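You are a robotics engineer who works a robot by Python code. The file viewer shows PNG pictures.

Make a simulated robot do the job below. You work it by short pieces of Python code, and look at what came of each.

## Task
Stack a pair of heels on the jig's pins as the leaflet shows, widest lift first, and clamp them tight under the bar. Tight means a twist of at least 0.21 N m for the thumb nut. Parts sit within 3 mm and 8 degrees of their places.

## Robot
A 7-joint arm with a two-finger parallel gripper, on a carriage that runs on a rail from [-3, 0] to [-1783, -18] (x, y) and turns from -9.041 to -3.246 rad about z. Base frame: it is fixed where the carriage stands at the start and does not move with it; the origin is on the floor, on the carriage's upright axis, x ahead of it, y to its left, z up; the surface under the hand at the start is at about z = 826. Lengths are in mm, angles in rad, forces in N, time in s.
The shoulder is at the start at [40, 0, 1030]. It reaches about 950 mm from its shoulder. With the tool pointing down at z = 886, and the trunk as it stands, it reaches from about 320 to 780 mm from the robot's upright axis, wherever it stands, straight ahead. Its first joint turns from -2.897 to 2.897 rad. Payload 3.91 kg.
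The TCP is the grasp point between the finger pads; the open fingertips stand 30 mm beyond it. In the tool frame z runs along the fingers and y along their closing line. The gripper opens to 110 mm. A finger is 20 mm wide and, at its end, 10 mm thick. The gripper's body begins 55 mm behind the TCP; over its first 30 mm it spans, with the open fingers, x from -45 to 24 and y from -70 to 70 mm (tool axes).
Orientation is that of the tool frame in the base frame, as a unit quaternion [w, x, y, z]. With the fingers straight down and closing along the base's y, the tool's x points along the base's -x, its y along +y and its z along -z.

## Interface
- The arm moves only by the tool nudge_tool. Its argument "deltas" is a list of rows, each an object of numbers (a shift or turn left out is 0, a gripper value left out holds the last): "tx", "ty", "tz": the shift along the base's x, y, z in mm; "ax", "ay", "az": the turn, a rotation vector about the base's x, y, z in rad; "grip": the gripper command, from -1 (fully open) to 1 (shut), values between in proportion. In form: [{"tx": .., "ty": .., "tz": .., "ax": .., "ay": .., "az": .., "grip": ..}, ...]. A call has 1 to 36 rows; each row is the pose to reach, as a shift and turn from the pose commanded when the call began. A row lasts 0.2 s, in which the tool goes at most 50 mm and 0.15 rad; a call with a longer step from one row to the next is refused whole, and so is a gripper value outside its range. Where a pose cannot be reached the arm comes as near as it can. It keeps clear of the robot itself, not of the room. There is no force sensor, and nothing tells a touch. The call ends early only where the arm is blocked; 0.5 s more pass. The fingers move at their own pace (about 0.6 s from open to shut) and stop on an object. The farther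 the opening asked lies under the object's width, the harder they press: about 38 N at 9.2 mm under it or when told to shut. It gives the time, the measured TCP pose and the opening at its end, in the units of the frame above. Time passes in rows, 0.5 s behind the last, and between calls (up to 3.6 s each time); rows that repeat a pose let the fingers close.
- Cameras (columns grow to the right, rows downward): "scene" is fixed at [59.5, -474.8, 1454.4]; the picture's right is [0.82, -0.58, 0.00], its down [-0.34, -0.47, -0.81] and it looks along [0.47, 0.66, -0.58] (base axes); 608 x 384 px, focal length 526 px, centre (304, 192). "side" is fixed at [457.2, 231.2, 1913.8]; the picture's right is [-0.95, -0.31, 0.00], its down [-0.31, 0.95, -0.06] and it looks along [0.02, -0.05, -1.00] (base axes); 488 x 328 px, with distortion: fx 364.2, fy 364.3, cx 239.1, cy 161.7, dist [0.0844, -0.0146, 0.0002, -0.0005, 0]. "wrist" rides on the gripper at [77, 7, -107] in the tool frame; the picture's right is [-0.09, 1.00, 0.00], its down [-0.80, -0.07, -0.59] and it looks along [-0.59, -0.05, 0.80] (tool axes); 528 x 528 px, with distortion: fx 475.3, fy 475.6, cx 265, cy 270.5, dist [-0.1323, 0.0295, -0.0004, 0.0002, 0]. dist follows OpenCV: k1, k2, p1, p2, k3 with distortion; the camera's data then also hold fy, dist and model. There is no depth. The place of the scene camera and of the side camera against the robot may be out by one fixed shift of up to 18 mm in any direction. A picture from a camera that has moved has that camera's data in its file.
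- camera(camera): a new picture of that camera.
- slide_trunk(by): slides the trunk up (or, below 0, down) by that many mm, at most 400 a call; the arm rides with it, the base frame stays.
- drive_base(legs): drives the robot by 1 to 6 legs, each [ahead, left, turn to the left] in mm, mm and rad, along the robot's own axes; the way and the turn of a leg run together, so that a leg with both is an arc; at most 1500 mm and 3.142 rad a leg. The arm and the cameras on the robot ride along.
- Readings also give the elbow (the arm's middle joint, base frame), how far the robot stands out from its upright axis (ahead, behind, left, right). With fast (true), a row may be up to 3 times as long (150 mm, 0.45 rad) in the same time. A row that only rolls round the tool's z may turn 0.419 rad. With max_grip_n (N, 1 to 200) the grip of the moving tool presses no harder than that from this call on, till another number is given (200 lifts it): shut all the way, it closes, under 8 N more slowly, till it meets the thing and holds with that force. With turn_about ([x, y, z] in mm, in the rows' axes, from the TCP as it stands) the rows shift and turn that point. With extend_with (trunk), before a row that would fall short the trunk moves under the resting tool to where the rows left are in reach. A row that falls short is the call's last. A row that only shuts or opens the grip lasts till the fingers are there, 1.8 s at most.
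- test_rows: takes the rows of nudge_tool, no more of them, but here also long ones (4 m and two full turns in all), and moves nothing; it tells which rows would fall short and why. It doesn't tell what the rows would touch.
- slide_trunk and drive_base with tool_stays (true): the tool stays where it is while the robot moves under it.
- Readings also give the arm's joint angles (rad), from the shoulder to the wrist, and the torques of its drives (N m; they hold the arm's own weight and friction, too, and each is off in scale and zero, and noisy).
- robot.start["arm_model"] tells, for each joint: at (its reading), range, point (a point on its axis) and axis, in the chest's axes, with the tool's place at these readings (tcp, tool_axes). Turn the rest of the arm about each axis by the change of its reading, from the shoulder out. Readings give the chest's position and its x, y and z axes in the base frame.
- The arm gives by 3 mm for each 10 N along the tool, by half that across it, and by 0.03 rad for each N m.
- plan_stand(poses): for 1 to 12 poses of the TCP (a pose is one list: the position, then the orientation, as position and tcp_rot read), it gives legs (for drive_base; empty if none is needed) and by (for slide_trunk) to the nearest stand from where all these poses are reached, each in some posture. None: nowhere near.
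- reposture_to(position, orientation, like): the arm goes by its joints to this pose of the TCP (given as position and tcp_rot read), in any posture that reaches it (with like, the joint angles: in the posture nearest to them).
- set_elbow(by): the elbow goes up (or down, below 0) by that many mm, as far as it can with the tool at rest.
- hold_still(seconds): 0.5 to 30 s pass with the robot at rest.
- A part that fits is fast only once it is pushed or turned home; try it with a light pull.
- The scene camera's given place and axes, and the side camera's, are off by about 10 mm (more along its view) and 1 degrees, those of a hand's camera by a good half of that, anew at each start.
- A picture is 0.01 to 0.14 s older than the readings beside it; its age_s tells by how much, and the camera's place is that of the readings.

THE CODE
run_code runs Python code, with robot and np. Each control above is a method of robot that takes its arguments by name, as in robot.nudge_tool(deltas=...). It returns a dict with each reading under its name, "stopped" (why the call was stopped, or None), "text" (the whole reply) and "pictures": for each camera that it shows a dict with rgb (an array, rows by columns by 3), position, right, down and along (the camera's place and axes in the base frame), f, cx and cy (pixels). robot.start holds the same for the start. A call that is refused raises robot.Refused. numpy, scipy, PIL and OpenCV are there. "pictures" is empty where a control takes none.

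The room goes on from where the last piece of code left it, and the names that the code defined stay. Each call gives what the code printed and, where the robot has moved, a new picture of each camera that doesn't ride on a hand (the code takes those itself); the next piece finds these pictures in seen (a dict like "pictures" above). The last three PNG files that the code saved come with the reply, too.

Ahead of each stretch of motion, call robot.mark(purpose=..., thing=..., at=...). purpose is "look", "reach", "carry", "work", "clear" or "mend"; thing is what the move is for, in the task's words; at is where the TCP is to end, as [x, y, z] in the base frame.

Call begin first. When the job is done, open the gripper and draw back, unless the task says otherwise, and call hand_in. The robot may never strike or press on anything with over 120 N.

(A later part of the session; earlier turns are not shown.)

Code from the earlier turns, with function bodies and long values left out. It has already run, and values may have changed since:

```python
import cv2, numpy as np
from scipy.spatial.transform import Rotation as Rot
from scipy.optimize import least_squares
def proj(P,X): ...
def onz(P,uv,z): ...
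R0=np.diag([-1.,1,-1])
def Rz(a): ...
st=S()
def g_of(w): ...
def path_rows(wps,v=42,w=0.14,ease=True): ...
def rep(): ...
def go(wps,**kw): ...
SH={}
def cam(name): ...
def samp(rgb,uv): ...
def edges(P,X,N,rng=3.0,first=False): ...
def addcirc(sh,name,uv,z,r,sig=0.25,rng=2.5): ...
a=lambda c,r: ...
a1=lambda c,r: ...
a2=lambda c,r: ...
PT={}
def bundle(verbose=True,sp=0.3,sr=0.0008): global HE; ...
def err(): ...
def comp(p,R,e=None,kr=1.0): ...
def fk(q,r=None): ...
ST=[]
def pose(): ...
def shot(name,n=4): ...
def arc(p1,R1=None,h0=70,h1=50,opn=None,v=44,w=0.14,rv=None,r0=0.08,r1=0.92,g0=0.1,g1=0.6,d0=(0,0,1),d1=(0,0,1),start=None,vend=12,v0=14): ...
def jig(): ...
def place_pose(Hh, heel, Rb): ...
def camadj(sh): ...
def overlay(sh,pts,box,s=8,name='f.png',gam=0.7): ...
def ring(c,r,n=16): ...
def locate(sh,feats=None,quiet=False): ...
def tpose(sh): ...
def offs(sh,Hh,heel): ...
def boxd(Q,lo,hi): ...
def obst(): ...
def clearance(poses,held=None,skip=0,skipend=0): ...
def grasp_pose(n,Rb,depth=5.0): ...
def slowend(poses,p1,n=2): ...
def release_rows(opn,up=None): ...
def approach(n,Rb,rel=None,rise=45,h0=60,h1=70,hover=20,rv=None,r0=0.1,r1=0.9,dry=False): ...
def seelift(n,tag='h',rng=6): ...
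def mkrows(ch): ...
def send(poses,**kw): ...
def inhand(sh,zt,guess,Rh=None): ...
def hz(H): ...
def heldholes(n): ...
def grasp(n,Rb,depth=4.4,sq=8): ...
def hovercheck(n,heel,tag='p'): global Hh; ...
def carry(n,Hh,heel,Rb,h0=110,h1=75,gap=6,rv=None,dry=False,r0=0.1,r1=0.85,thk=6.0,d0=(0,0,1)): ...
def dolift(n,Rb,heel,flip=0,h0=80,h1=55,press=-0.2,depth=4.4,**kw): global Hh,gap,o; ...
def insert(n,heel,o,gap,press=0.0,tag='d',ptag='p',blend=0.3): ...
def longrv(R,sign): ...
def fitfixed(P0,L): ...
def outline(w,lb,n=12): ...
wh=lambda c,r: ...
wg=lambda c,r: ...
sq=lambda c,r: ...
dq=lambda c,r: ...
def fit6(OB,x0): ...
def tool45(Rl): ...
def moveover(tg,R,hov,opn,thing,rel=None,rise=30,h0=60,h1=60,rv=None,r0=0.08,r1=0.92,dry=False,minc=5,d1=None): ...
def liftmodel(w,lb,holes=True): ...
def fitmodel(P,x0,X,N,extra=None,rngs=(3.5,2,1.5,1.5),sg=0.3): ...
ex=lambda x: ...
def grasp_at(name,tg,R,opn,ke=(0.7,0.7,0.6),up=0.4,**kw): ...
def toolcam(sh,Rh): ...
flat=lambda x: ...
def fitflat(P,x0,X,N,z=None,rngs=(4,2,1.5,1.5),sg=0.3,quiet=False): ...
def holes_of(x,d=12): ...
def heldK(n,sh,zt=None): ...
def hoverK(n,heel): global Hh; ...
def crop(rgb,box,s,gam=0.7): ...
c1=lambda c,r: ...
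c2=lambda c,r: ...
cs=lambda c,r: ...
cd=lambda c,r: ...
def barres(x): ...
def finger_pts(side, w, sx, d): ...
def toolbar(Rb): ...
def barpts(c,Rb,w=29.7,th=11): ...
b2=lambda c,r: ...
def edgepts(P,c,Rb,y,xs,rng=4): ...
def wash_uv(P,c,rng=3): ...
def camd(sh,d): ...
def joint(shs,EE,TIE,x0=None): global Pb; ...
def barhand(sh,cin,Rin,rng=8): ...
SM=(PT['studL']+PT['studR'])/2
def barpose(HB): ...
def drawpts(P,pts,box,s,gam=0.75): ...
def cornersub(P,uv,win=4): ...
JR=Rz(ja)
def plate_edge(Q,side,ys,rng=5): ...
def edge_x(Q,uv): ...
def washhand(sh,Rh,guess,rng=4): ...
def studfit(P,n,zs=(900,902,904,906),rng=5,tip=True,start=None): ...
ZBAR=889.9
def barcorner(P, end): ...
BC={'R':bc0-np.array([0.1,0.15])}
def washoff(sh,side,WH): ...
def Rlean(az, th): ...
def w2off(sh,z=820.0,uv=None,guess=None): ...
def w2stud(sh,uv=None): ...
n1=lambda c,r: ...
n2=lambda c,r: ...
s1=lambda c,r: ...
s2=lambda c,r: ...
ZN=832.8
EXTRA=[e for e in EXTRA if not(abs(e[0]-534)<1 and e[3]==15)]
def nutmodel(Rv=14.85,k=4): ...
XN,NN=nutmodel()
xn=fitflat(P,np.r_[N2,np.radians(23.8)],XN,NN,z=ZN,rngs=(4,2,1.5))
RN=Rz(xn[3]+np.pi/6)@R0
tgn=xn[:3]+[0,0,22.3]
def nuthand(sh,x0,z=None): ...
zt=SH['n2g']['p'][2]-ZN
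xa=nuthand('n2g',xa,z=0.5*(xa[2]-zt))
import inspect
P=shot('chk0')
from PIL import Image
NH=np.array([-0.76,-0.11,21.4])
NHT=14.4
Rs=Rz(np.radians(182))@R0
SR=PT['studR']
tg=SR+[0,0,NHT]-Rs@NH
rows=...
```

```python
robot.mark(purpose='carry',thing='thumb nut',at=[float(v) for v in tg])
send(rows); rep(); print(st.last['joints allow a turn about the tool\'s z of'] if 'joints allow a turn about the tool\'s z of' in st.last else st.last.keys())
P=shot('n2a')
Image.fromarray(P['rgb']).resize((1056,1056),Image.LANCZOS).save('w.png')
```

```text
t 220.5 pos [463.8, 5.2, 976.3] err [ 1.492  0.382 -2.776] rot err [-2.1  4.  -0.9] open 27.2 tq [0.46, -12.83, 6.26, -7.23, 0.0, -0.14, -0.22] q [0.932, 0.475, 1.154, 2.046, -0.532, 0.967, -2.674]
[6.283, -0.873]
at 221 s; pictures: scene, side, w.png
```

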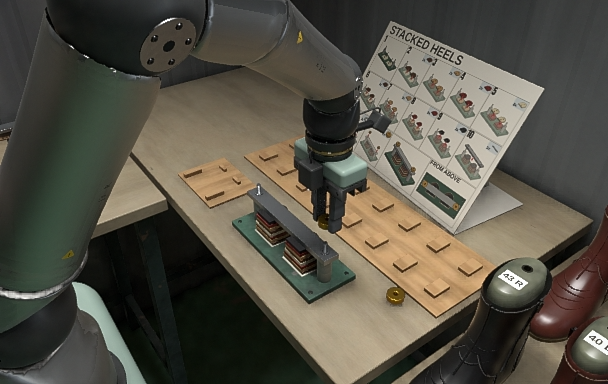

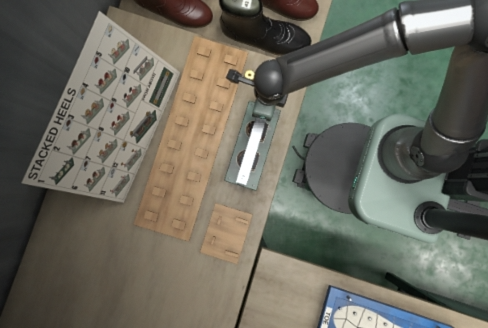

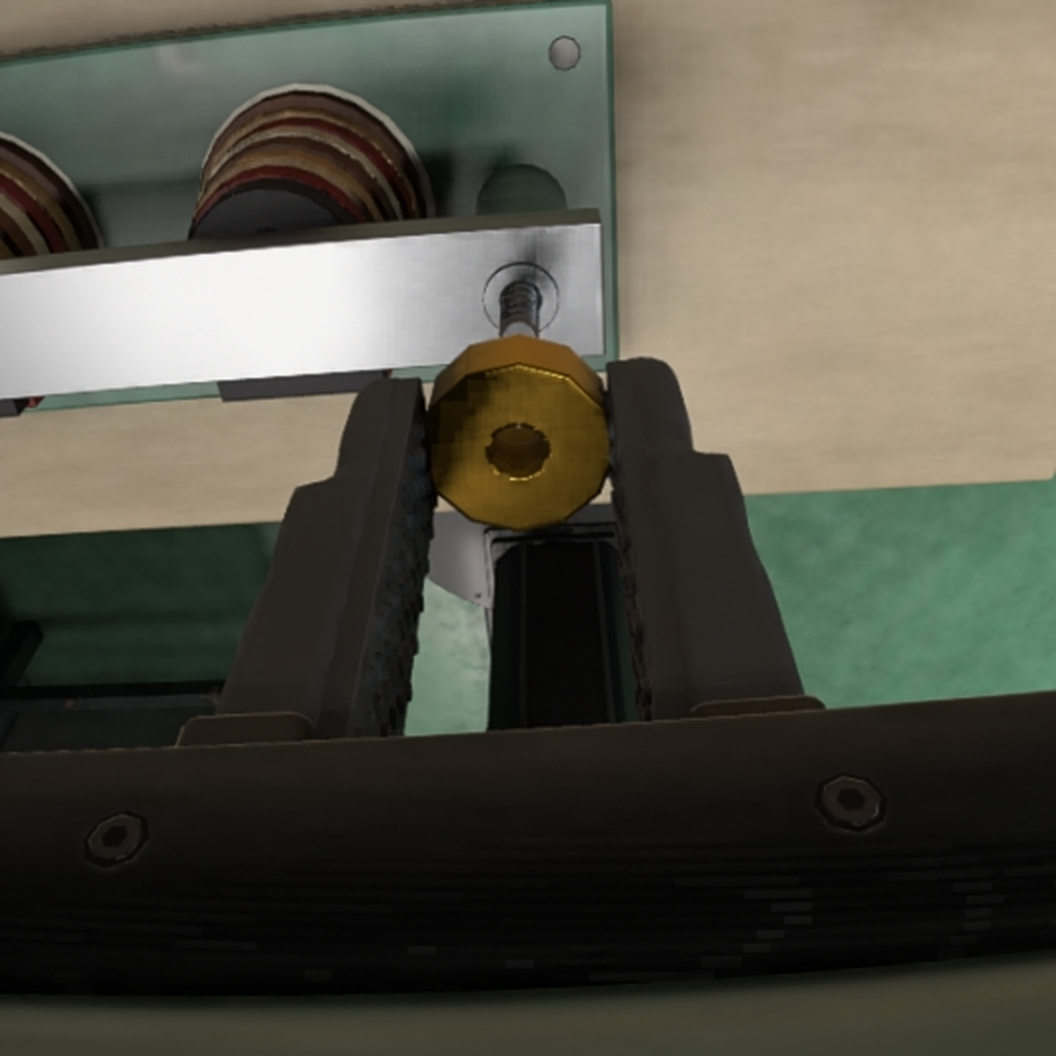

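```python
print(pose()[0]-st.pc, ST[-1]['e'])
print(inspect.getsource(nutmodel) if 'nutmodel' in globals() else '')
for sh in ['chk0','n2a']:
    for z in [None,-21.4]:
        xa=nuthand(sh,[0.76,-0.11,-21.4,0],z=z)
ims=[]
for sh in ['chk0','n2a']:
    im=cv2.resize(np.ascontiguousarray(SH[sh]['rgb'][110:280,190:330]),None,fx=5,fy=5,interpolation=cv2.INTER_CUBIC); ims.append((255*(im/255.)**0.6).astype(np.uint8))
Image.fromarray(np.hstack(ims)).save('f.png')
```

```text
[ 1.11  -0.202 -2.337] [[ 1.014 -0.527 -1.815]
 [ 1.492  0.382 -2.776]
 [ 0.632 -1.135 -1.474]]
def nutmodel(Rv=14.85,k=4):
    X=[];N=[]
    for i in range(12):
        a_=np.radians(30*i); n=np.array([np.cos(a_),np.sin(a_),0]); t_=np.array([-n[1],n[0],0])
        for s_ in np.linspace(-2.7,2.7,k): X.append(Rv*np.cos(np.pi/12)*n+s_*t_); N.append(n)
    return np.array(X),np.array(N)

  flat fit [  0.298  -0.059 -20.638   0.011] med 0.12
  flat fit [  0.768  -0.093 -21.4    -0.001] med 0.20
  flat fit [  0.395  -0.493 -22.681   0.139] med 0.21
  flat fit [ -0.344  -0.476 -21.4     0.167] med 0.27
at 221 s; pictures: f.png
```

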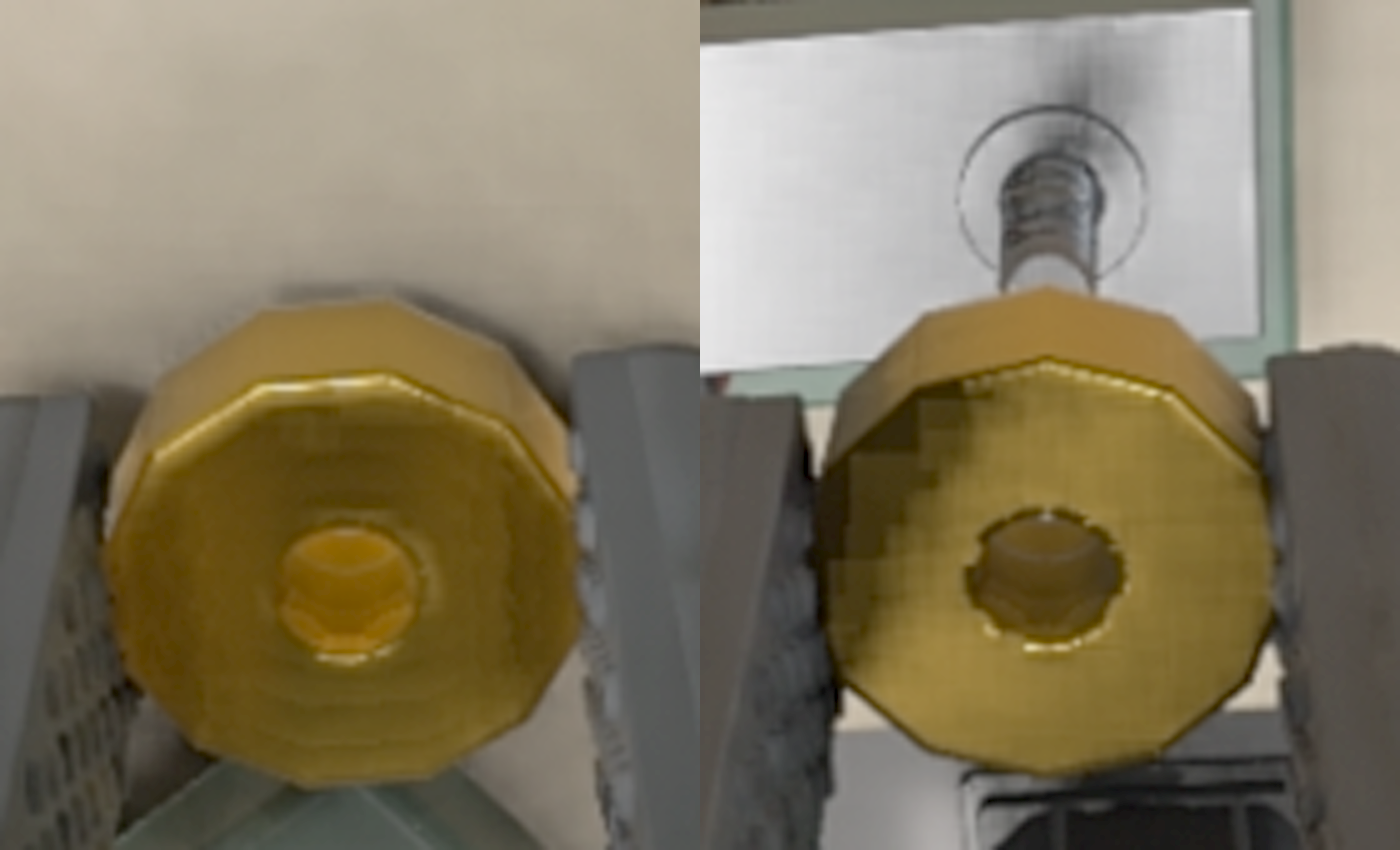

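```python
def nutpts(Rv=14.85,H=10.):
    X=[];N=[];K=[]
    for i in range(12):
        a_=np.radians(30*i); n=np.array([np.cos(a_),np.sin(a_),0]); t_=np.array([-n[1],n[0],0])
        for s_ in np.linspace(-2.7,2.7,5):
            X.append(Rv*np.cos(np.pi/12)*n+s_*t_); N.append(n); K.append(0)
            X.append(15*np.cos(np.pi/12)*n+s_*t_-[0,0,H]); N.append(n); K.append(1)
    return np.array(X),np.array(N),np.array(K)
def nut6(P,x0,fr=(0,1,2,3,4,5),H=10.,rngs=(2.5,1.5,1.5),side=0.9,quiet=False,ydir=None):
    X,N,K=nutpts(H=H); x=np.array(x0,float); fr=list(fr)
    Rm=lambda x:Rot.from_rotvec([x[4],x[5],0]).as_matrix()@Rz(x[3])
    v=P['position']-x[:3]; v[2]=0; v/=np.linalg.norm(v); c=(N@Rz(x[3]).T)@v
    k=((K==0)&(np.abs(c)>0.3))|((K==1)&(c>0.45)); X,N,K=X[k],N[k],K[k]
    for rg in rngs:
        Xw=x[:3]+X@Rm(x).T; Nw=N@Rm(x).T
        uv,wt=edges(P,Xw,Nw,rg); u0=proj(P,Xw); tt=proj(P,Xw+0.05*np.cross(Nw,[0,0,1.]))-u0; nn=np.stack([tt[:,1],-tt[:,0]],-1); nn/=np.linalg.norm(nn,axis=1,keepdims=True)
        wt=np.sqrt(np.minimum(wt/(np.percentile(wt,50)+1e-6),1))
        def f(y):
            xx=x.copy(); xx[fr]=y; return ((proj(P,xx[:3]+X@Rm(xx).T)-uv)*nn).sum(1)*wt/0.3
        s=least_squares(f,x[fr],loss='cauchy',x_scale='jac'); x[fr]=s.x
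    if not quiet: print('  nut6',x,'med %.2f'%(np.median(np.abs(s.fun))*0.3))
    return x,x[:3]+X@Rm(x).T
ims=[]
for sh,x0 in [('chk0',[0.3,-0.06,-20.6,0.01,0,0]),('n2a',[0.4,-0.5,-22.7,0.2,0,0])]:
    Pt=toolcam(sh,R0)
    for H in (9.5,10,10.5):
        print(sh,H); x,_=nut6(Pt,x0,H=H); x,pts=nut6(Pt,x0,fr=(0,1,2,3),H=H)
    x,pts=nut6(Pt,x0,fr=(0,1,2,3))
    im=cv2.resize(np.ascontiguousarray(SH[sh]['rgb'][150:280,195:325]),None,fx=6,fy=6,interpolation=cv2.INTER_CUBIC); im=(255*(im/255.)**0.6).astype(np.uint8)
    for uv in proj(Pt,pts): cv2.circle(im,tuple(int(v) for v in (uv-np.array([195,150])+.5)*6),2,(255,0,0),-1)
    ims.append(im)
Image.fromarray(np.hstack(ims)).save('f.png')
```

```text
chk0 9.5
  nut6 [ -0.424   0.092 -19.436   0.006  -0.004   0.019] med 0.21
  nut6 [  0.021  -0.034 -20.253   0.008   0.      0.   ] med 0.23
chk0 10
  nut6 [ -0.157   0.015 -19.875   0.007  -0.001   0.013] med 0.18
  nut6 [  0.253  -0.003 -20.579   0.007   0.      0.   ] med 0.24
chk0 10.5
  nut6 [  0.268  -0.008 -20.581   0.004  -0.003   0.002] med 0.17
  nut6 [  0.331  -0.015 -20.685   0.005   0.      0.   ] med 0.18
  nut6 [  0.253  -0.003 -20.579   0.007   0.      0.   ] med 0.24
n2a 9.5
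  nut6 [  0.03   -0.252 -22.169   0.158   0.032   0.016] med 0.16
  nut6 [  0.31   -0.438 -22.636   0.136   0.      0.   ] med 0.27
n2a 10
  nut6 [  0.623  -0.353 -23.262   0.16    0.03   -0.   ] med 0.14
  nut6 [  0.56   -0.427 -22.977   0.136   0.      0.   ] med 0.25
n2a 10.5
  nut6 [ -0.043  -0.256 -21.506   0.161   0.026  -0.023] med 0.09
  nut6 [  1.043  -0.331 -23.741   0.151   0.      0.   ] med 0.21
  nut6 [  0.56   -0.427 -22.977   0.136   0.      0.   ] med 0.25
at 221 s; pictures: f.png
```

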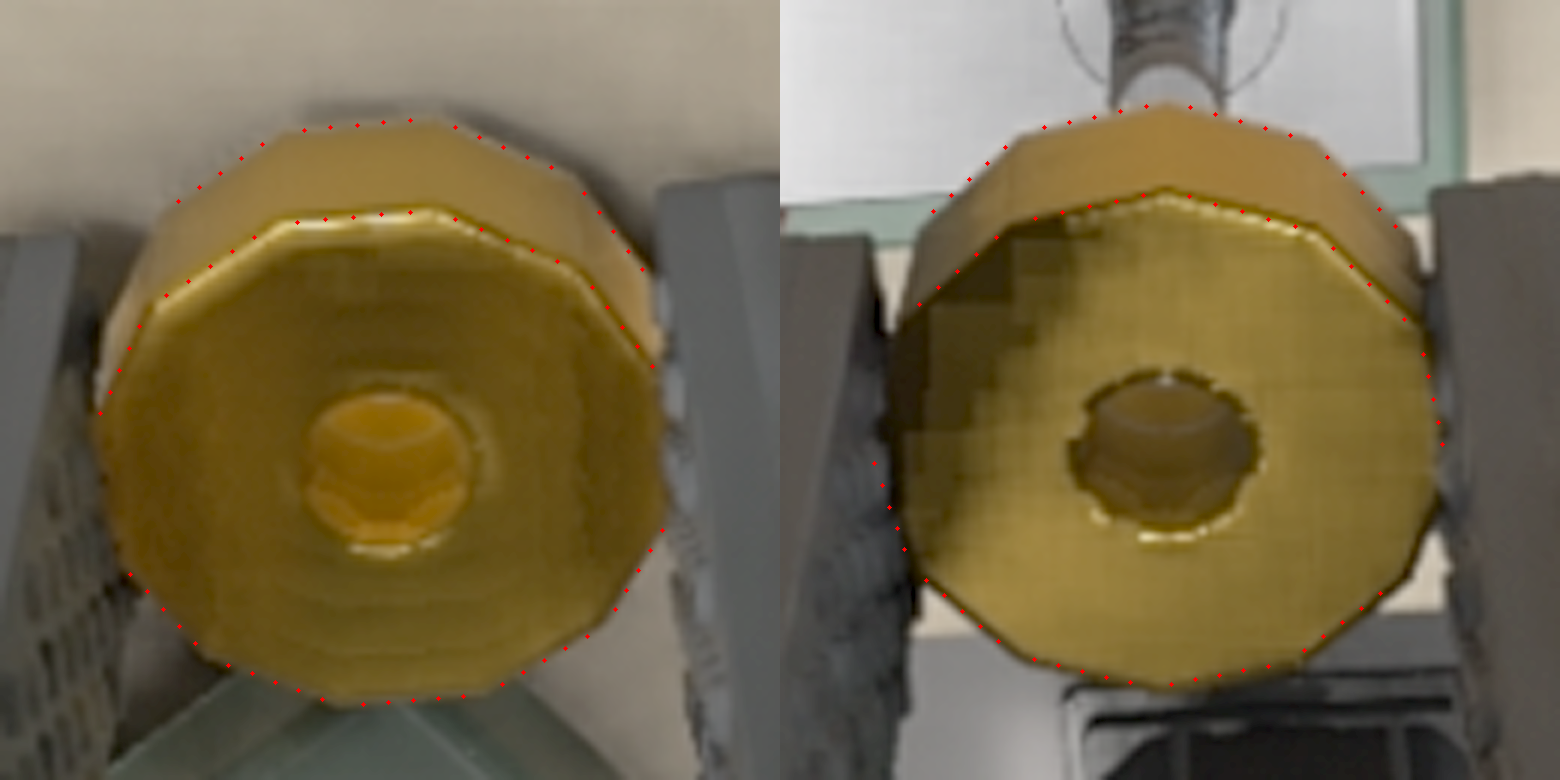

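```python
def barc2(P,end,sx=1):
    C=np.r_[SM[:2],ZBAR]
    X=np.array([C+JR@[15*sx,end*y,0] for y in np.arange(88,114,2.)]); uv,w=edges(P,X,np.tile(sx*JR[:,0],(len(X),1)),5); xs=((onz(P,uv,ZBAR)-C)@JR)[:,0]
    X=np.array([C+JR@[sx*xx,end*117,0] for xx in np.arange(1,13,1.5)]); uv,w=edges(P,X,np.tile(end*JR[:,1],(len(X),1)),5); ys=((onz(P,uv,ZBAR)-C)@JR)[:,1]
    print('   bar x',np.round(xs,1),'y',np.round(ys,1))
    return np.array([np.median(xs),np.median(ys)])
def washfit(P,c0,z=891.5,angs=np.arange(-80,81,10),r=8.):
    c=np.r_[c0[:2],z]
    for rg in (4,2):
        v=(P['position']-c); a0=np.arctan2(v[1],v[0]); A=a0+np.radians(angs); N=np.c_[np.cos(A),np.sin(A),0*A]; X=c+r*N
        uv,w=edges(P,X,N,rg); Q=onz(P,uv,z); d=((Q-X)*N).sum(1)
        s=least_squares(lambda y:d-N[:,:2]@y[:2]-y[2],[0,0,0],loss='cauchy',f_scale=0.15); c[:2]+=s.x[:2]; r+=s.x[2]
    print('   washer',c,r,np.round(s.fun,1)); return c
P=cam('n2a')
cS=studfit(P,'studR',zs=(896,898,900,902,904,906),start=SR+[0,0,0])
b1=barc2(P,-1,1); b2=barcorner(P,-1); print(b1,b2,BC)
cW=washfit(P,cS,angs=np.arange(-110,111,10))
A=np.radians(np.arange(0,360,15)); cir=lambda c,r:[np.array(c)+r*np.array([np.cos(a),np.sin(a),0]) for a in A]
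C=np.r_[SM[:2],ZBAR]
overlay('n2a',cir(cS,3)+cir(np.r_[cS[:2],891.5],4)+cir(cW,8)+[C+JR@[b1[0],y,0] for y in np.arange(-117,-85,3)]+[C+JR@[x,b1[1],0] for x in np.arange(-15,15,3)],(220,90,320,190),10);
```

```text
stud [-2.832  0.229  0.   ] res [ 0.    0.    0.04  0.    0.02 -0.17  0.01  0.3  -0.06  0.    0.    0.05  0.08  0.    0.08 -0.04 -0.15  0.05 -0.01 -0.06 -0.03  0.1   0.16]
   bar x [14.9 14.8 14.7 14.9 14.8 14.9 14.9 14.8 15.  14.9 14.8 14.8 14.7] y [-117.1 -117.1 -117.1 -117.1 -117.1 -117.  -117.  -117. ]
[  14.837 -117.067] [ -16.095 -117.049] {'R': array([ -14.884, -117.28 ])}
   washer [461.004   4.724 891.5  ] 7.977208193343752 [ 0.1  0.1 -0.7 -0.6 -0.4 -0.3 -0.1  0.   0.   0.   0.   0.   0.   0.1  0.1 -0.  -0.2 -0.3 -0.4 -0.3  0.2  0.   0. ]
at 221 s; pictures: f.png
```

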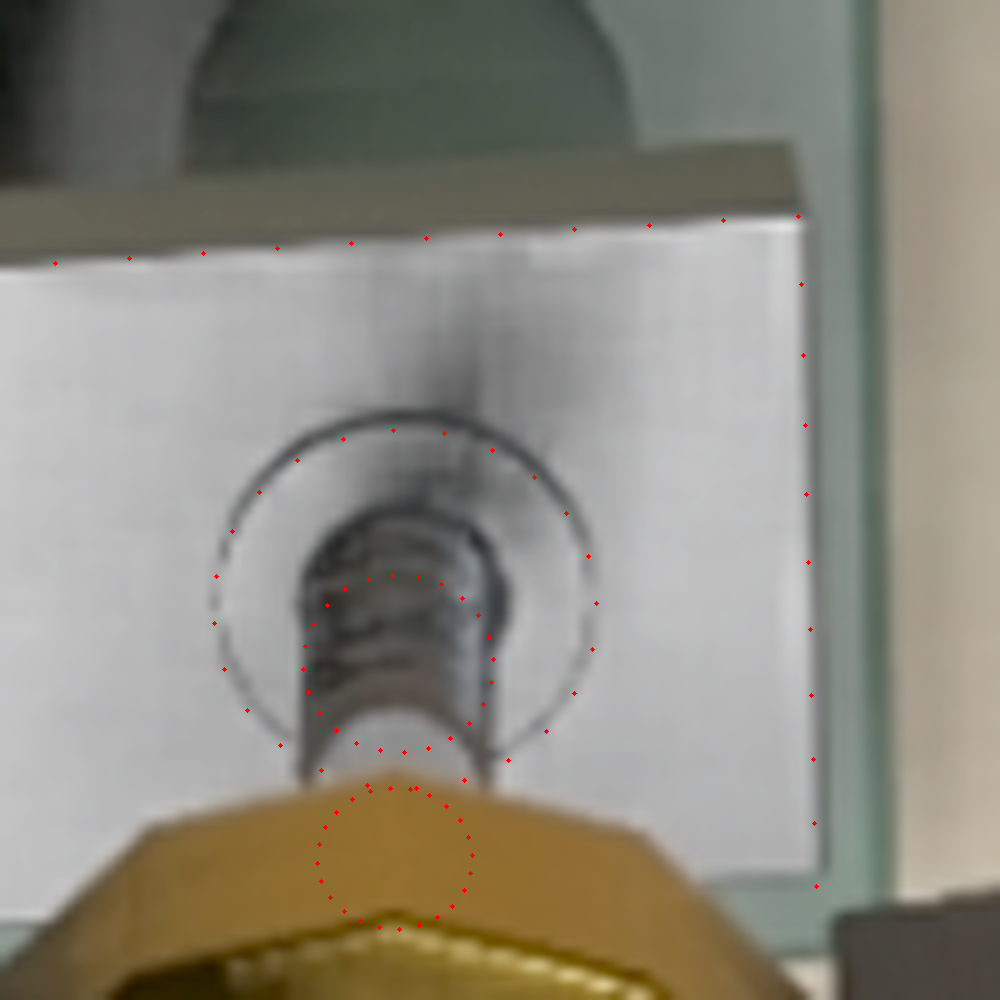

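```python
cS=studfit(P,'studR',zs=(896,898,900,902,904,906),start=SR+[0,0.2,0],rng=2)
s_=SH['n2a']; 
NB=R0.T@np.array([0.3,0.1,-35.9]); print(NB)
print('nut bottom - stud',s_['p']+s_['R']@NB-cS)
BC2={'R':b1-((cS-SR)@JR)[:2]}; print(BC2)
overlay('n2a',cir(cS,3)+cir(np.r_[cS[:2],891.5],4),(220,90,320,190),10);
```

```text
stud [ 0.382 -0.069  0.   ] res [ 0.01 -0.05 -0.02 -0.   -0.02  0.03 -0.01 -0.    0.    0.08  0.01  0.06  0.14 -0.01 -0.01 -0.02 -0.04 -0.04 -0.09 -0.08 -0.1  -0.13 -0.32]
[-0.3  0.1 35.9]
nut bottom - stud [ 1.109 -0.379 30.564]
{'R': array([  14.456, -116.994])}
at 221 s; pictures: f.png
```

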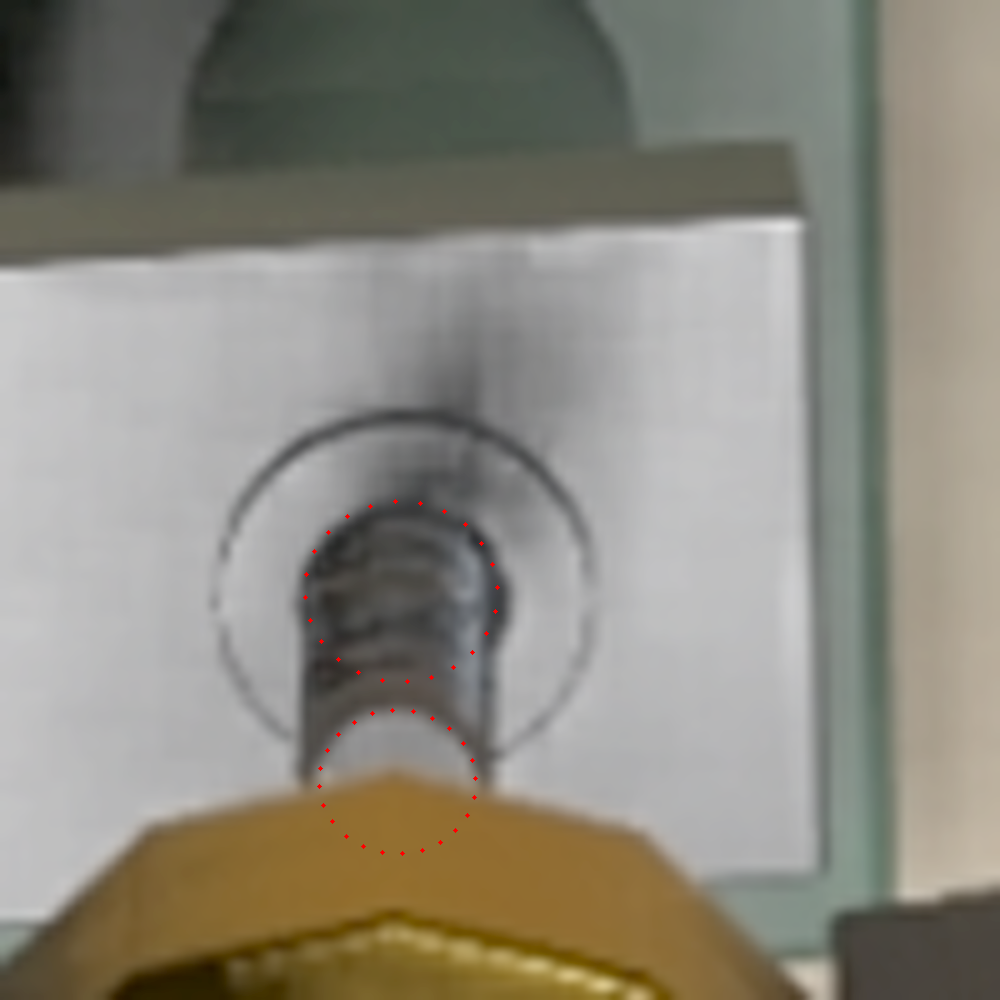

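```python
p1=st.pc+[-1.0,0.3,0]; p1[2]=tg[2]+5
go([dict(p=np.r_[p1[:2],p1[2]+7],v=12),dict(p=p1,n=2)])
def nutoff(sh,side,NB,sx=1):
    P=cam(sh); bc=barc2(P,-1 if side=='R' else 1,sx); d=JR[:2,:2]@(bc-BC2[side]); s_=SH[sh]
    o=s_['p']+s_['R']@NB-(PT['stud'+side]+np.r_[d,0]); print('  corner shift',d,'nut-stud',o,'err',s_['p']-np.r_[d,0]-st.pc); return o
P=shot('n2b'); o=nutoff('n2b','R',NB)
x,_=nut6(toolcam('n2b',R0),[0,-0.3,-21.5,0.16,0.026,-0.02],H=10.5)
Image.fromarray(P['rgb']).resize((1056,1056),Image.LANCZOS).save('w.png')
```

```text
t 221.7 pos [462.3, 6.1, 951.5] err [0.992 0.982 0.424] rot err [ 0.   0.  -2.9] open 27.2 tq [-0.46, -12.77, 6.36, -6.43, -0.23, -0.15, -0.25] q [0.887, 0.51, 1.101, 2.079, -0.586, 0.908, -2.628]
   bar x [14.4 14.5 14.  14.3 14.  14.4 13.9 13.9 14.1 14.6 14.3 14.4 14.3] y [-117.3 -117.3 -117.3 -117.3 -117.3 -117.3 -117.3 -117.4]
  corner shift [-0.167 -0.327] nut-stud [-0.306  0.406  4.669] err [ 0.267  0.31  -0.232]
  nut6 [  0.018  -0.259 -21.687   0.169   0.023  -0.017] med 0.17
at 222 s; pictures: scene, side, w.png
```

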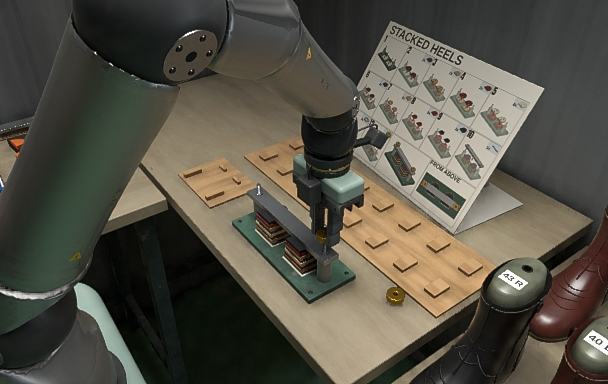

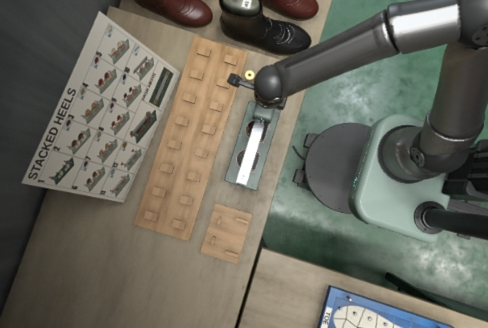

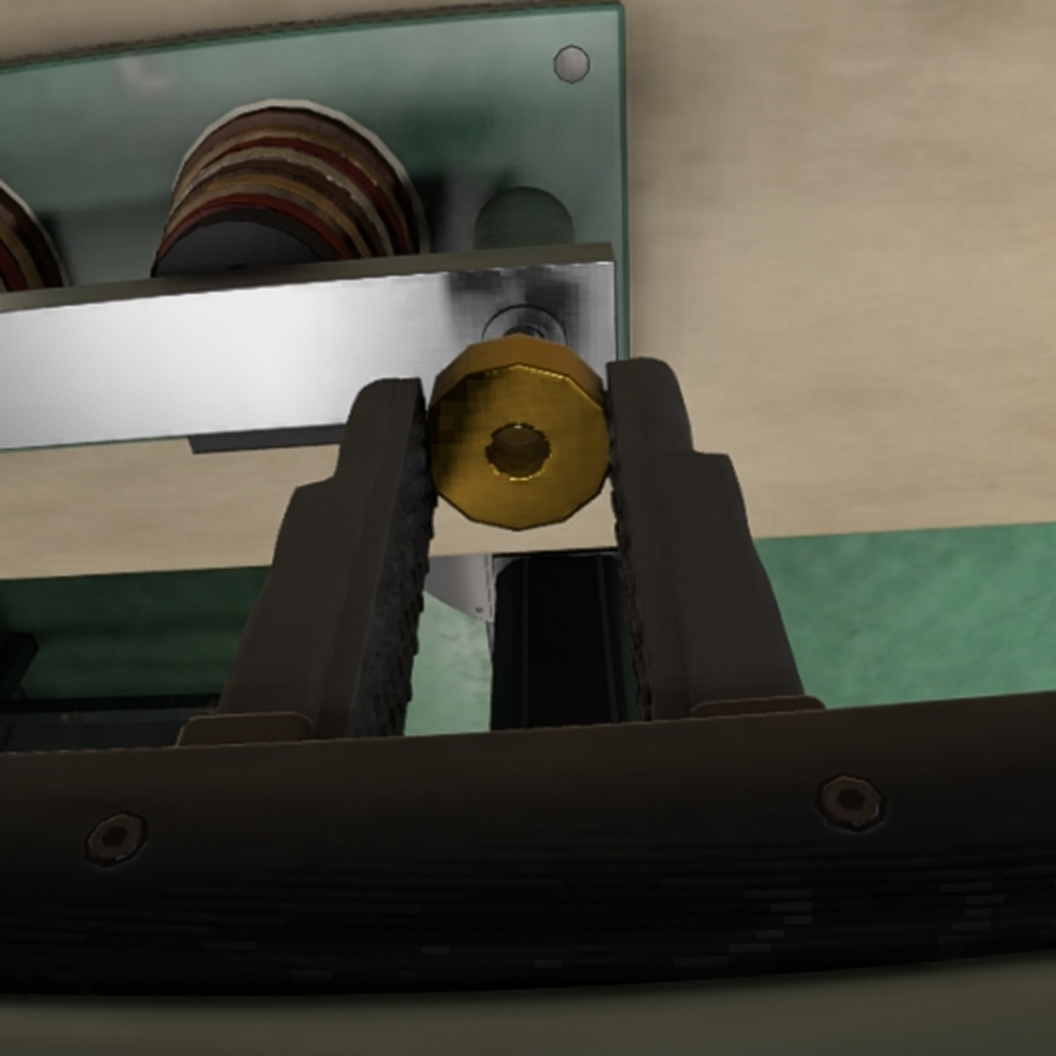

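```python
p1=st.pc+[0.25,-0.35,0]; p1[2]=tg[2]-3
go([dict(p=p1,n=4)])
P=shot('n2c'); o=nutoff('n2c','R',NB)
x,_=nut6(toolcam('n2c',R0),[0,-0.3,-21.5,0.16,0.026,-0.02],H=10.5)
Image.fromarray(P['rgb'][90:330,140:380]).resize((960,960),Image.LANCZOS).save('w.png')
```

```text
t 222.7 pos [462.0, 4.0, 941.8] err [ 0.442 -0.768 -1.276] rot err [-2.   2.  -0.9] open 27.2 tq [-0.15, -13.61, 6.54, -6.56, -0.18, -0.18, -0.28] q [0.869, 0.525, 1.08, 2.086, -0.606, 0.89, -2.613]
   bar x [15.2 15.3 15.  14.7 13.7 14.8 14.  14.8 15.2 13.7 15.2 15.2 15.4] y [-118.  -118.  -118.1 -118.1 -118.1 -118.1 -118.1 -118.1]
  corner shift [ 0.512 -1.091] nut-stud [-0.209  0.347 -4.657] err [ 0.166  0.648 -1.558]
  nut6 [ -0.312  -0.207 -21.105   0.165   0.023  -0.006] med 0.11
at 223 s; pictures: scene, side, w.png
```

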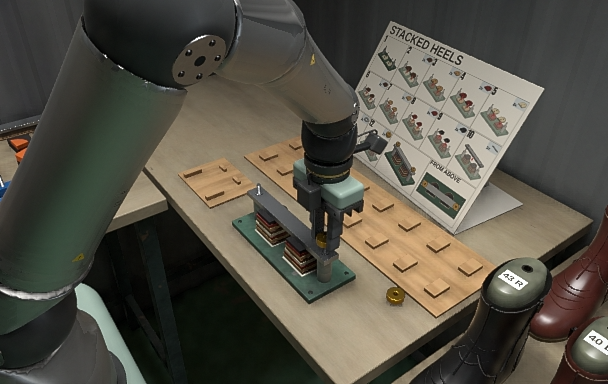

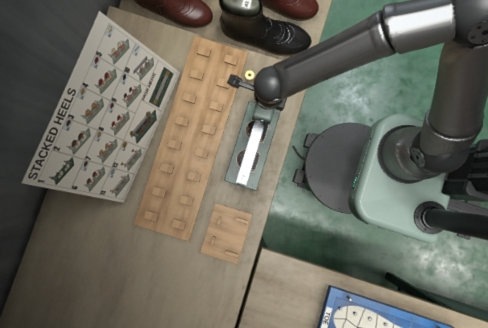

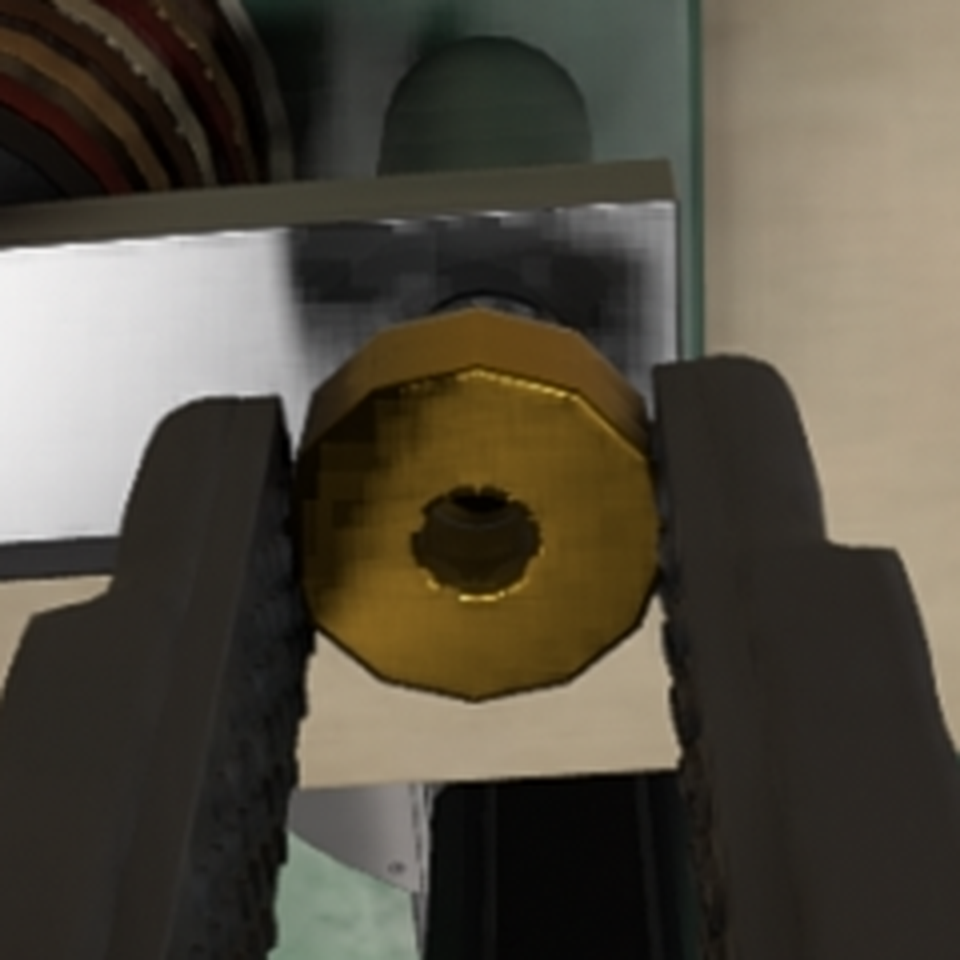

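```python
def lower(step=3.5,zmin=926):
    while st.pc[2]-step>=zmin:
        go([dict(p=st.pc+[0,-0.0,-step],n=2)])
        e=pose()[0]-st.pc; print('   fused err',e)
        if e[2]>0.9 or st.last['joint torques'][1]>-11.3: break
lower()
P=shot('n2d'); o=nutoff('n2d','R',NB)
x,_=nut6(toolcam('n2d',R0),[0,-0.3,-21.5,0.16,0.026,-0.02],H=10.5)
Image.fromarray(P['rgb'][90:330,140:380]).resize((960,960),Image.LANCZOS).save('w.png')
```

```text
t 223.4 pos [461.8, 5.7, 938.1] err [ 0.242  0.932 -1.476] rot err [-0.   2.  -2.9] open 27.2 tq [-0.33, -13.69, 6.3, -6.39, -0.21, -0.14, -0.28] q [0.864, 0.529, 1.075, 2.089, -0.613, 0.883, -2.608]
   fused err [ 0.542  0.702 -0.988]
t 224.1 pos [462.9, 4.9, 934.9] err [ 1.342  0.132 -1.176] rot err [-0.   2.  -0.9] open 27.2 tq [-0.45, -13.48, 5.93, -6.19, -0.18, -0.26, -0.26] q [0.859, 0.536, 1.066, 2.091, -0.62, 0.876, -2.602]
   fused err [ 0.519 -0.598 -1.09 ]
t 224.5 pos [461.3, 5.6, 933.0] err [-0.258  0.832  0.424] rot err [-2.  -0.  -0.9] open 27.3 tq [-0.56, -12.41, 5.65, -5.66, -0.16, -0.06, -0.24] q [0.855, 0.538, 1.063, 2.094, -0.625, 0.873, -2.599]
   fused err [ 0.216 -0.121  0.513]
t 225.1 pos [461.3, 5.6, 932.9] err [-0.258  0.832  3.824] rot err [-2.  -0.  -0.9] open 27.0 tq [-0.82, -9.96, 4.55, -3.95, -0.21, -0.45, -0.26] q [0.853, 0.538, 1.061, 2.094, -0.627, 0.873, -2.597]
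   fused err [ 0.212 -0.198  3.888]
   bar x [15.2 14.8 15.3 15.2 13.9 15.2 15.3 14.9 14.7 13.9 14.8 15.1 15.4] y [-115.3 -115.3 -115.4 -117.9 -117.9 -118.  -118.  -117.5]
  corner shift [ 0.638 -0.708] nut-stud [ -0.684   0.194 -13.211] err [-0.426  0.51   3.888]
  nut6 [ -0.364  -0.203 -21.106   0.166   0.024   0.001] med 0.11
at 225 s; pictures: scene, side, w.png
```

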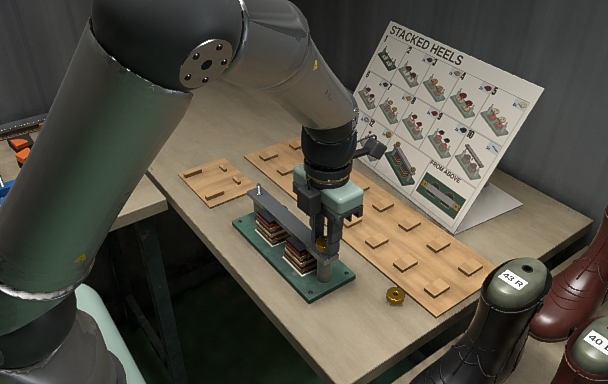

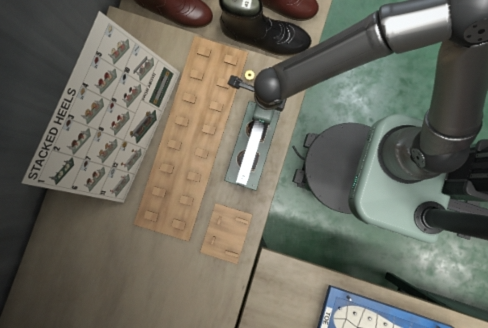

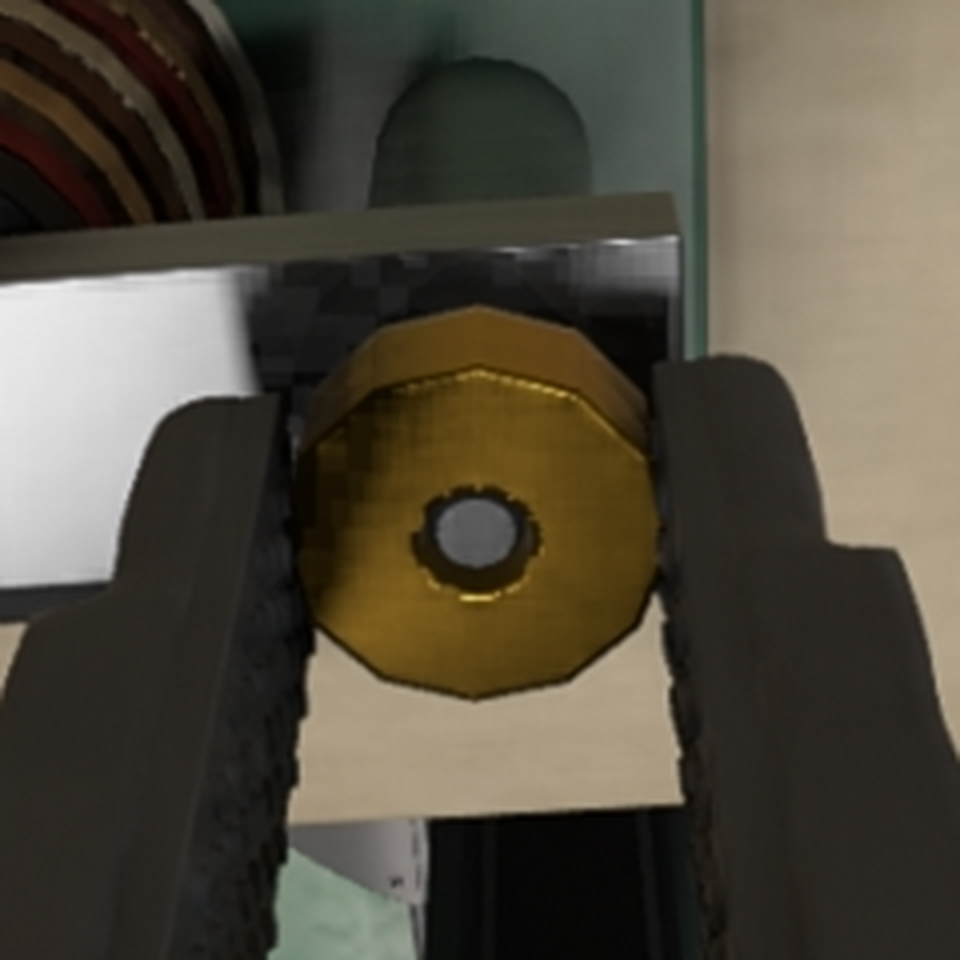

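```python
LOG=[]
def roll(a,dz=0,w=0.41,opn=None,show=True):
    wp=dict(p=st.pc+[0,0,dz],R=Rz(a)@st.Rc,rv=[0,0,a],w=w)
    if opn is not None: wp['open']=opn
    r=send(path_rows([wp])); p,R=pose(); ra=Rot.from_matrix(R@st.Rc.T).as_rotvec()
    LOG.append(dict(t=r['t'],a=a,p=p,pc=st.pc.copy(),ra=ra,tq=r['joint torques'],q=r['joint angles'],open=r['opening']))
    if show: print('t',r['t'],'q7',r['joint angles'][6],'p',p,'err',p-st.pc,'rot err',np.round(ra*1000,1),'open',r['opening'],'tq',r['joint torques'])
    return r
robot.mark(purpose='work',thing='thumb nut',at=[float(SR[0]),float(SR[1]),927.5])
roll(-2.05)
P=shot('n2e')
x,_=nut6(toolcam('n2e',R0),[0,-0.3,-21.5,0.16,0.0,0],H=10.5)
Image.fromarray(P['rgb'][90:330,140:380]).resize((960,960),Image.LANCZOS).save('w.png')
```

```text
t 226.6 q7 -0.869 p [461.451   4.583 932.535] err [-0.106 -0.185  3.459] rot err [ 1.3 -2.4  1.2] open 27.0 tq [0.61, -12.22, 2.46, -4.54, -0.14, -0.09, -0.24]
  nut6 [ -0.215  -0.07  -21.159   0.152   0.01    0.007] med 0.07
at 227 s; pictures: scene, side, w.png
```

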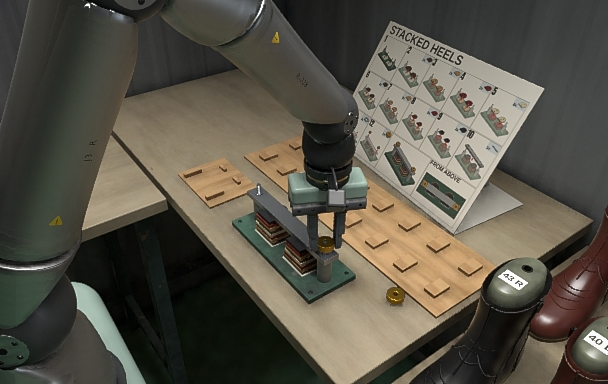

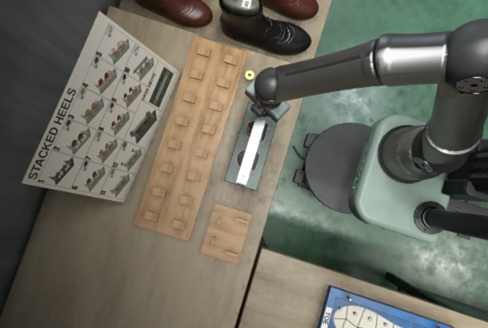

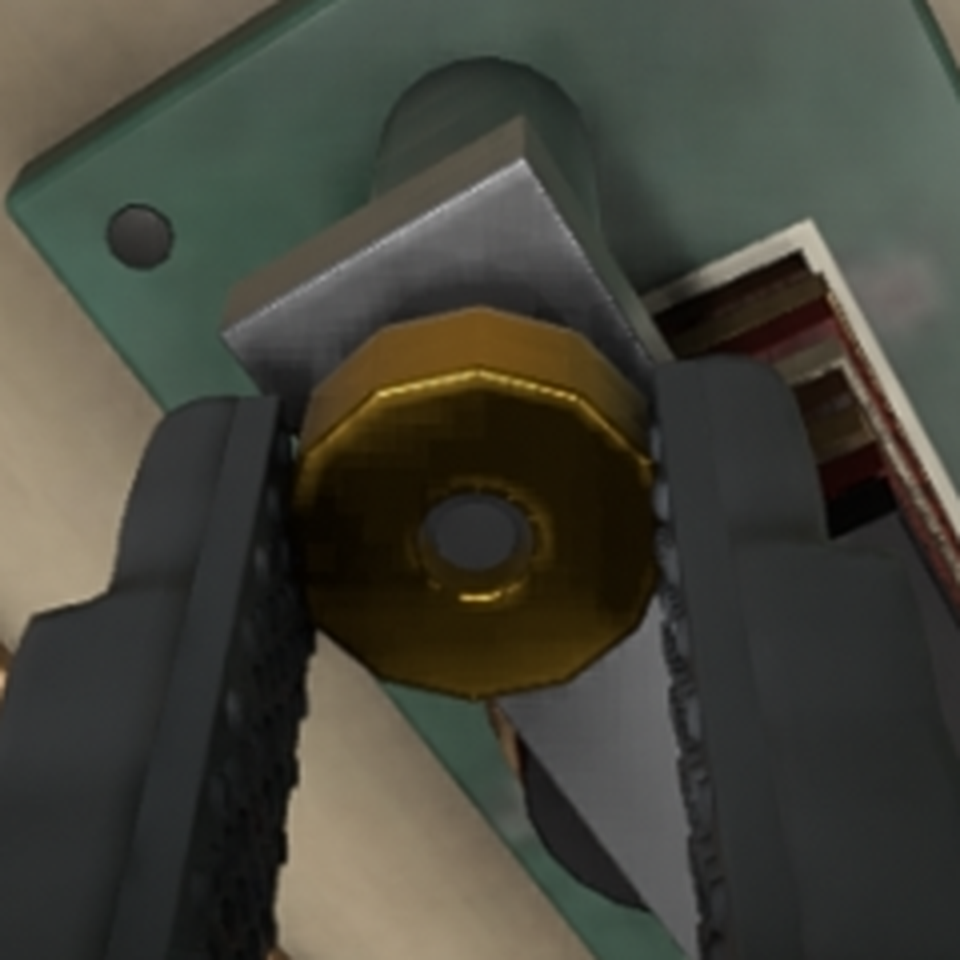

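```python
KEY="joints allow a turn about the tool's z of"
print(st.last[KEY])
a=-3.69
rows=path_rows([dict(R=Rz(a)@st.Rc,rv=[0,0,a],w=0.41)]); print(robot.test_rows(deltas=mkrows(rows))['text'])
roll(a); print(st.last[KEY])
P=shot('n2f')
x,_=nut6(toolcam('n2f',R0),[0,-0.3,-21.5,0.16,0.0,0],H=10.5)
Image.fromarray(P['rgb'][90:330,140:380]).resize((960,960),Image.LANCZOS).save('w.png')
```

```text
[5.061, -2.793]
every row is in reach
t 228.9 q7 2.478 p [461.161   4.496 931.097] err [-0.397 -0.272  2.022] rot err [-1.1 -2.   5.8] open 27.0 tq [-0.53, -12.88, 0.7, -4.93, -0.02, -0.48, -0.23]
[1.396, -6.283]
  nut6 [ -0.286  -0.042 -21.294   0.143   0.001  -0.018] med 0.11
at 229 s; pictures: scene, side, w.png
```

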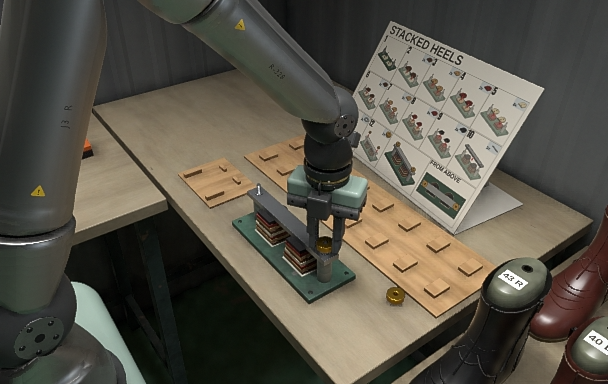

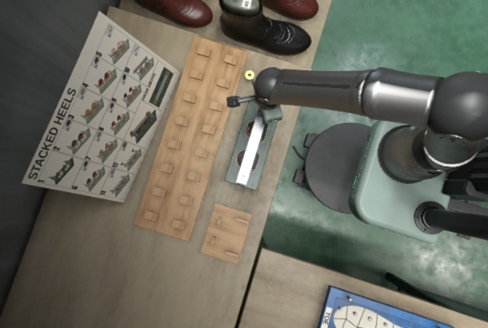

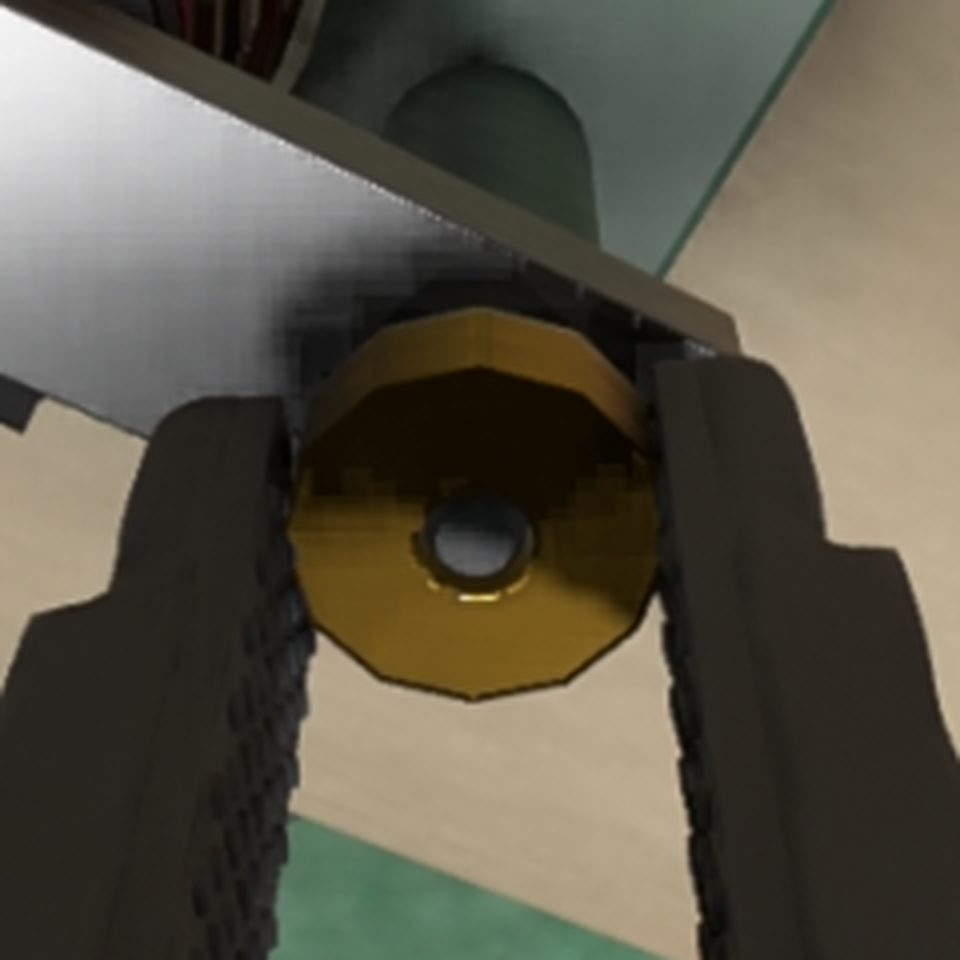

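```python
def tipfit(sh,x,z0):
    # stud tip circle on the nut's axis: find its height above the nut's top (tool picture)
    Pt=toolcam(sh,R0); A=np.radians(np.arange(0,360,12)); N=np.c_[np.cos(A),np.sin(A),0*A]; c=np.array([x[0],x[1],x[2]+z0]); r=3.0
    for rg in (2.5,1.5,1.5):
        X=c+r*N; uv,w=edges(Pt,X,N,rg); Q=onz(Pt,uv,c[2]); d=((Q-X)*N).sum(1); w=np.sqrt(np.minimum(w/(np.median(w)+1e-6),1))
        s=least_squares(lambda y:w*(d-N[:,:2]@y[:2]-y[2]),[0,0,0],loss='cauchy',f_scale=0.1); c[:2]+=s.x[:2]; r+=s.x[2]
        v=Pt['position']-c; t=((x[:2]-c[:2])@v[:2])/(v[:2]@v[:2]); c=c+t*v
    print('  tip above nut top %.2f'%(c[2]-x[2]),'lat',c[:2]-x[:2],'r %.2f'%r); return c[2]-x[2]
for sh in ['n2d','n2e','n2f']:
    x,_=nut6(toolcam(sh,R0),[-0.25,-0.1,-21.2,0.15,0.0,0],H=10.5,fr=(0,1,2,3)); tipfit(sh,x,-1); print(SH[sh]['p'][2]+x[2])
```

```text
nut6 [ -0.214  -0.082 -21.328   0.156   0.      0.   ] med 0.18
  tip above nut top -1.67 lat [0.007 0.057] r 3.02
911.6367506099986
  nut6 [ -0.092  -0.022 -21.4     0.147   0.      0.   ] med 0.10
  tip above nut top -1.26 lat [-0.009 -0.074] r 3.00
911.1348079411496
  nut6 [ -0.437  -0.018 -20.892   0.139   0.      0.   ] med 0.16
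  tip above nut top -0.31 lat [-0.006 -0.05 ] r 2.95
910.2054029538632
at 229 s; pictures: none, as the robot has not moved
```

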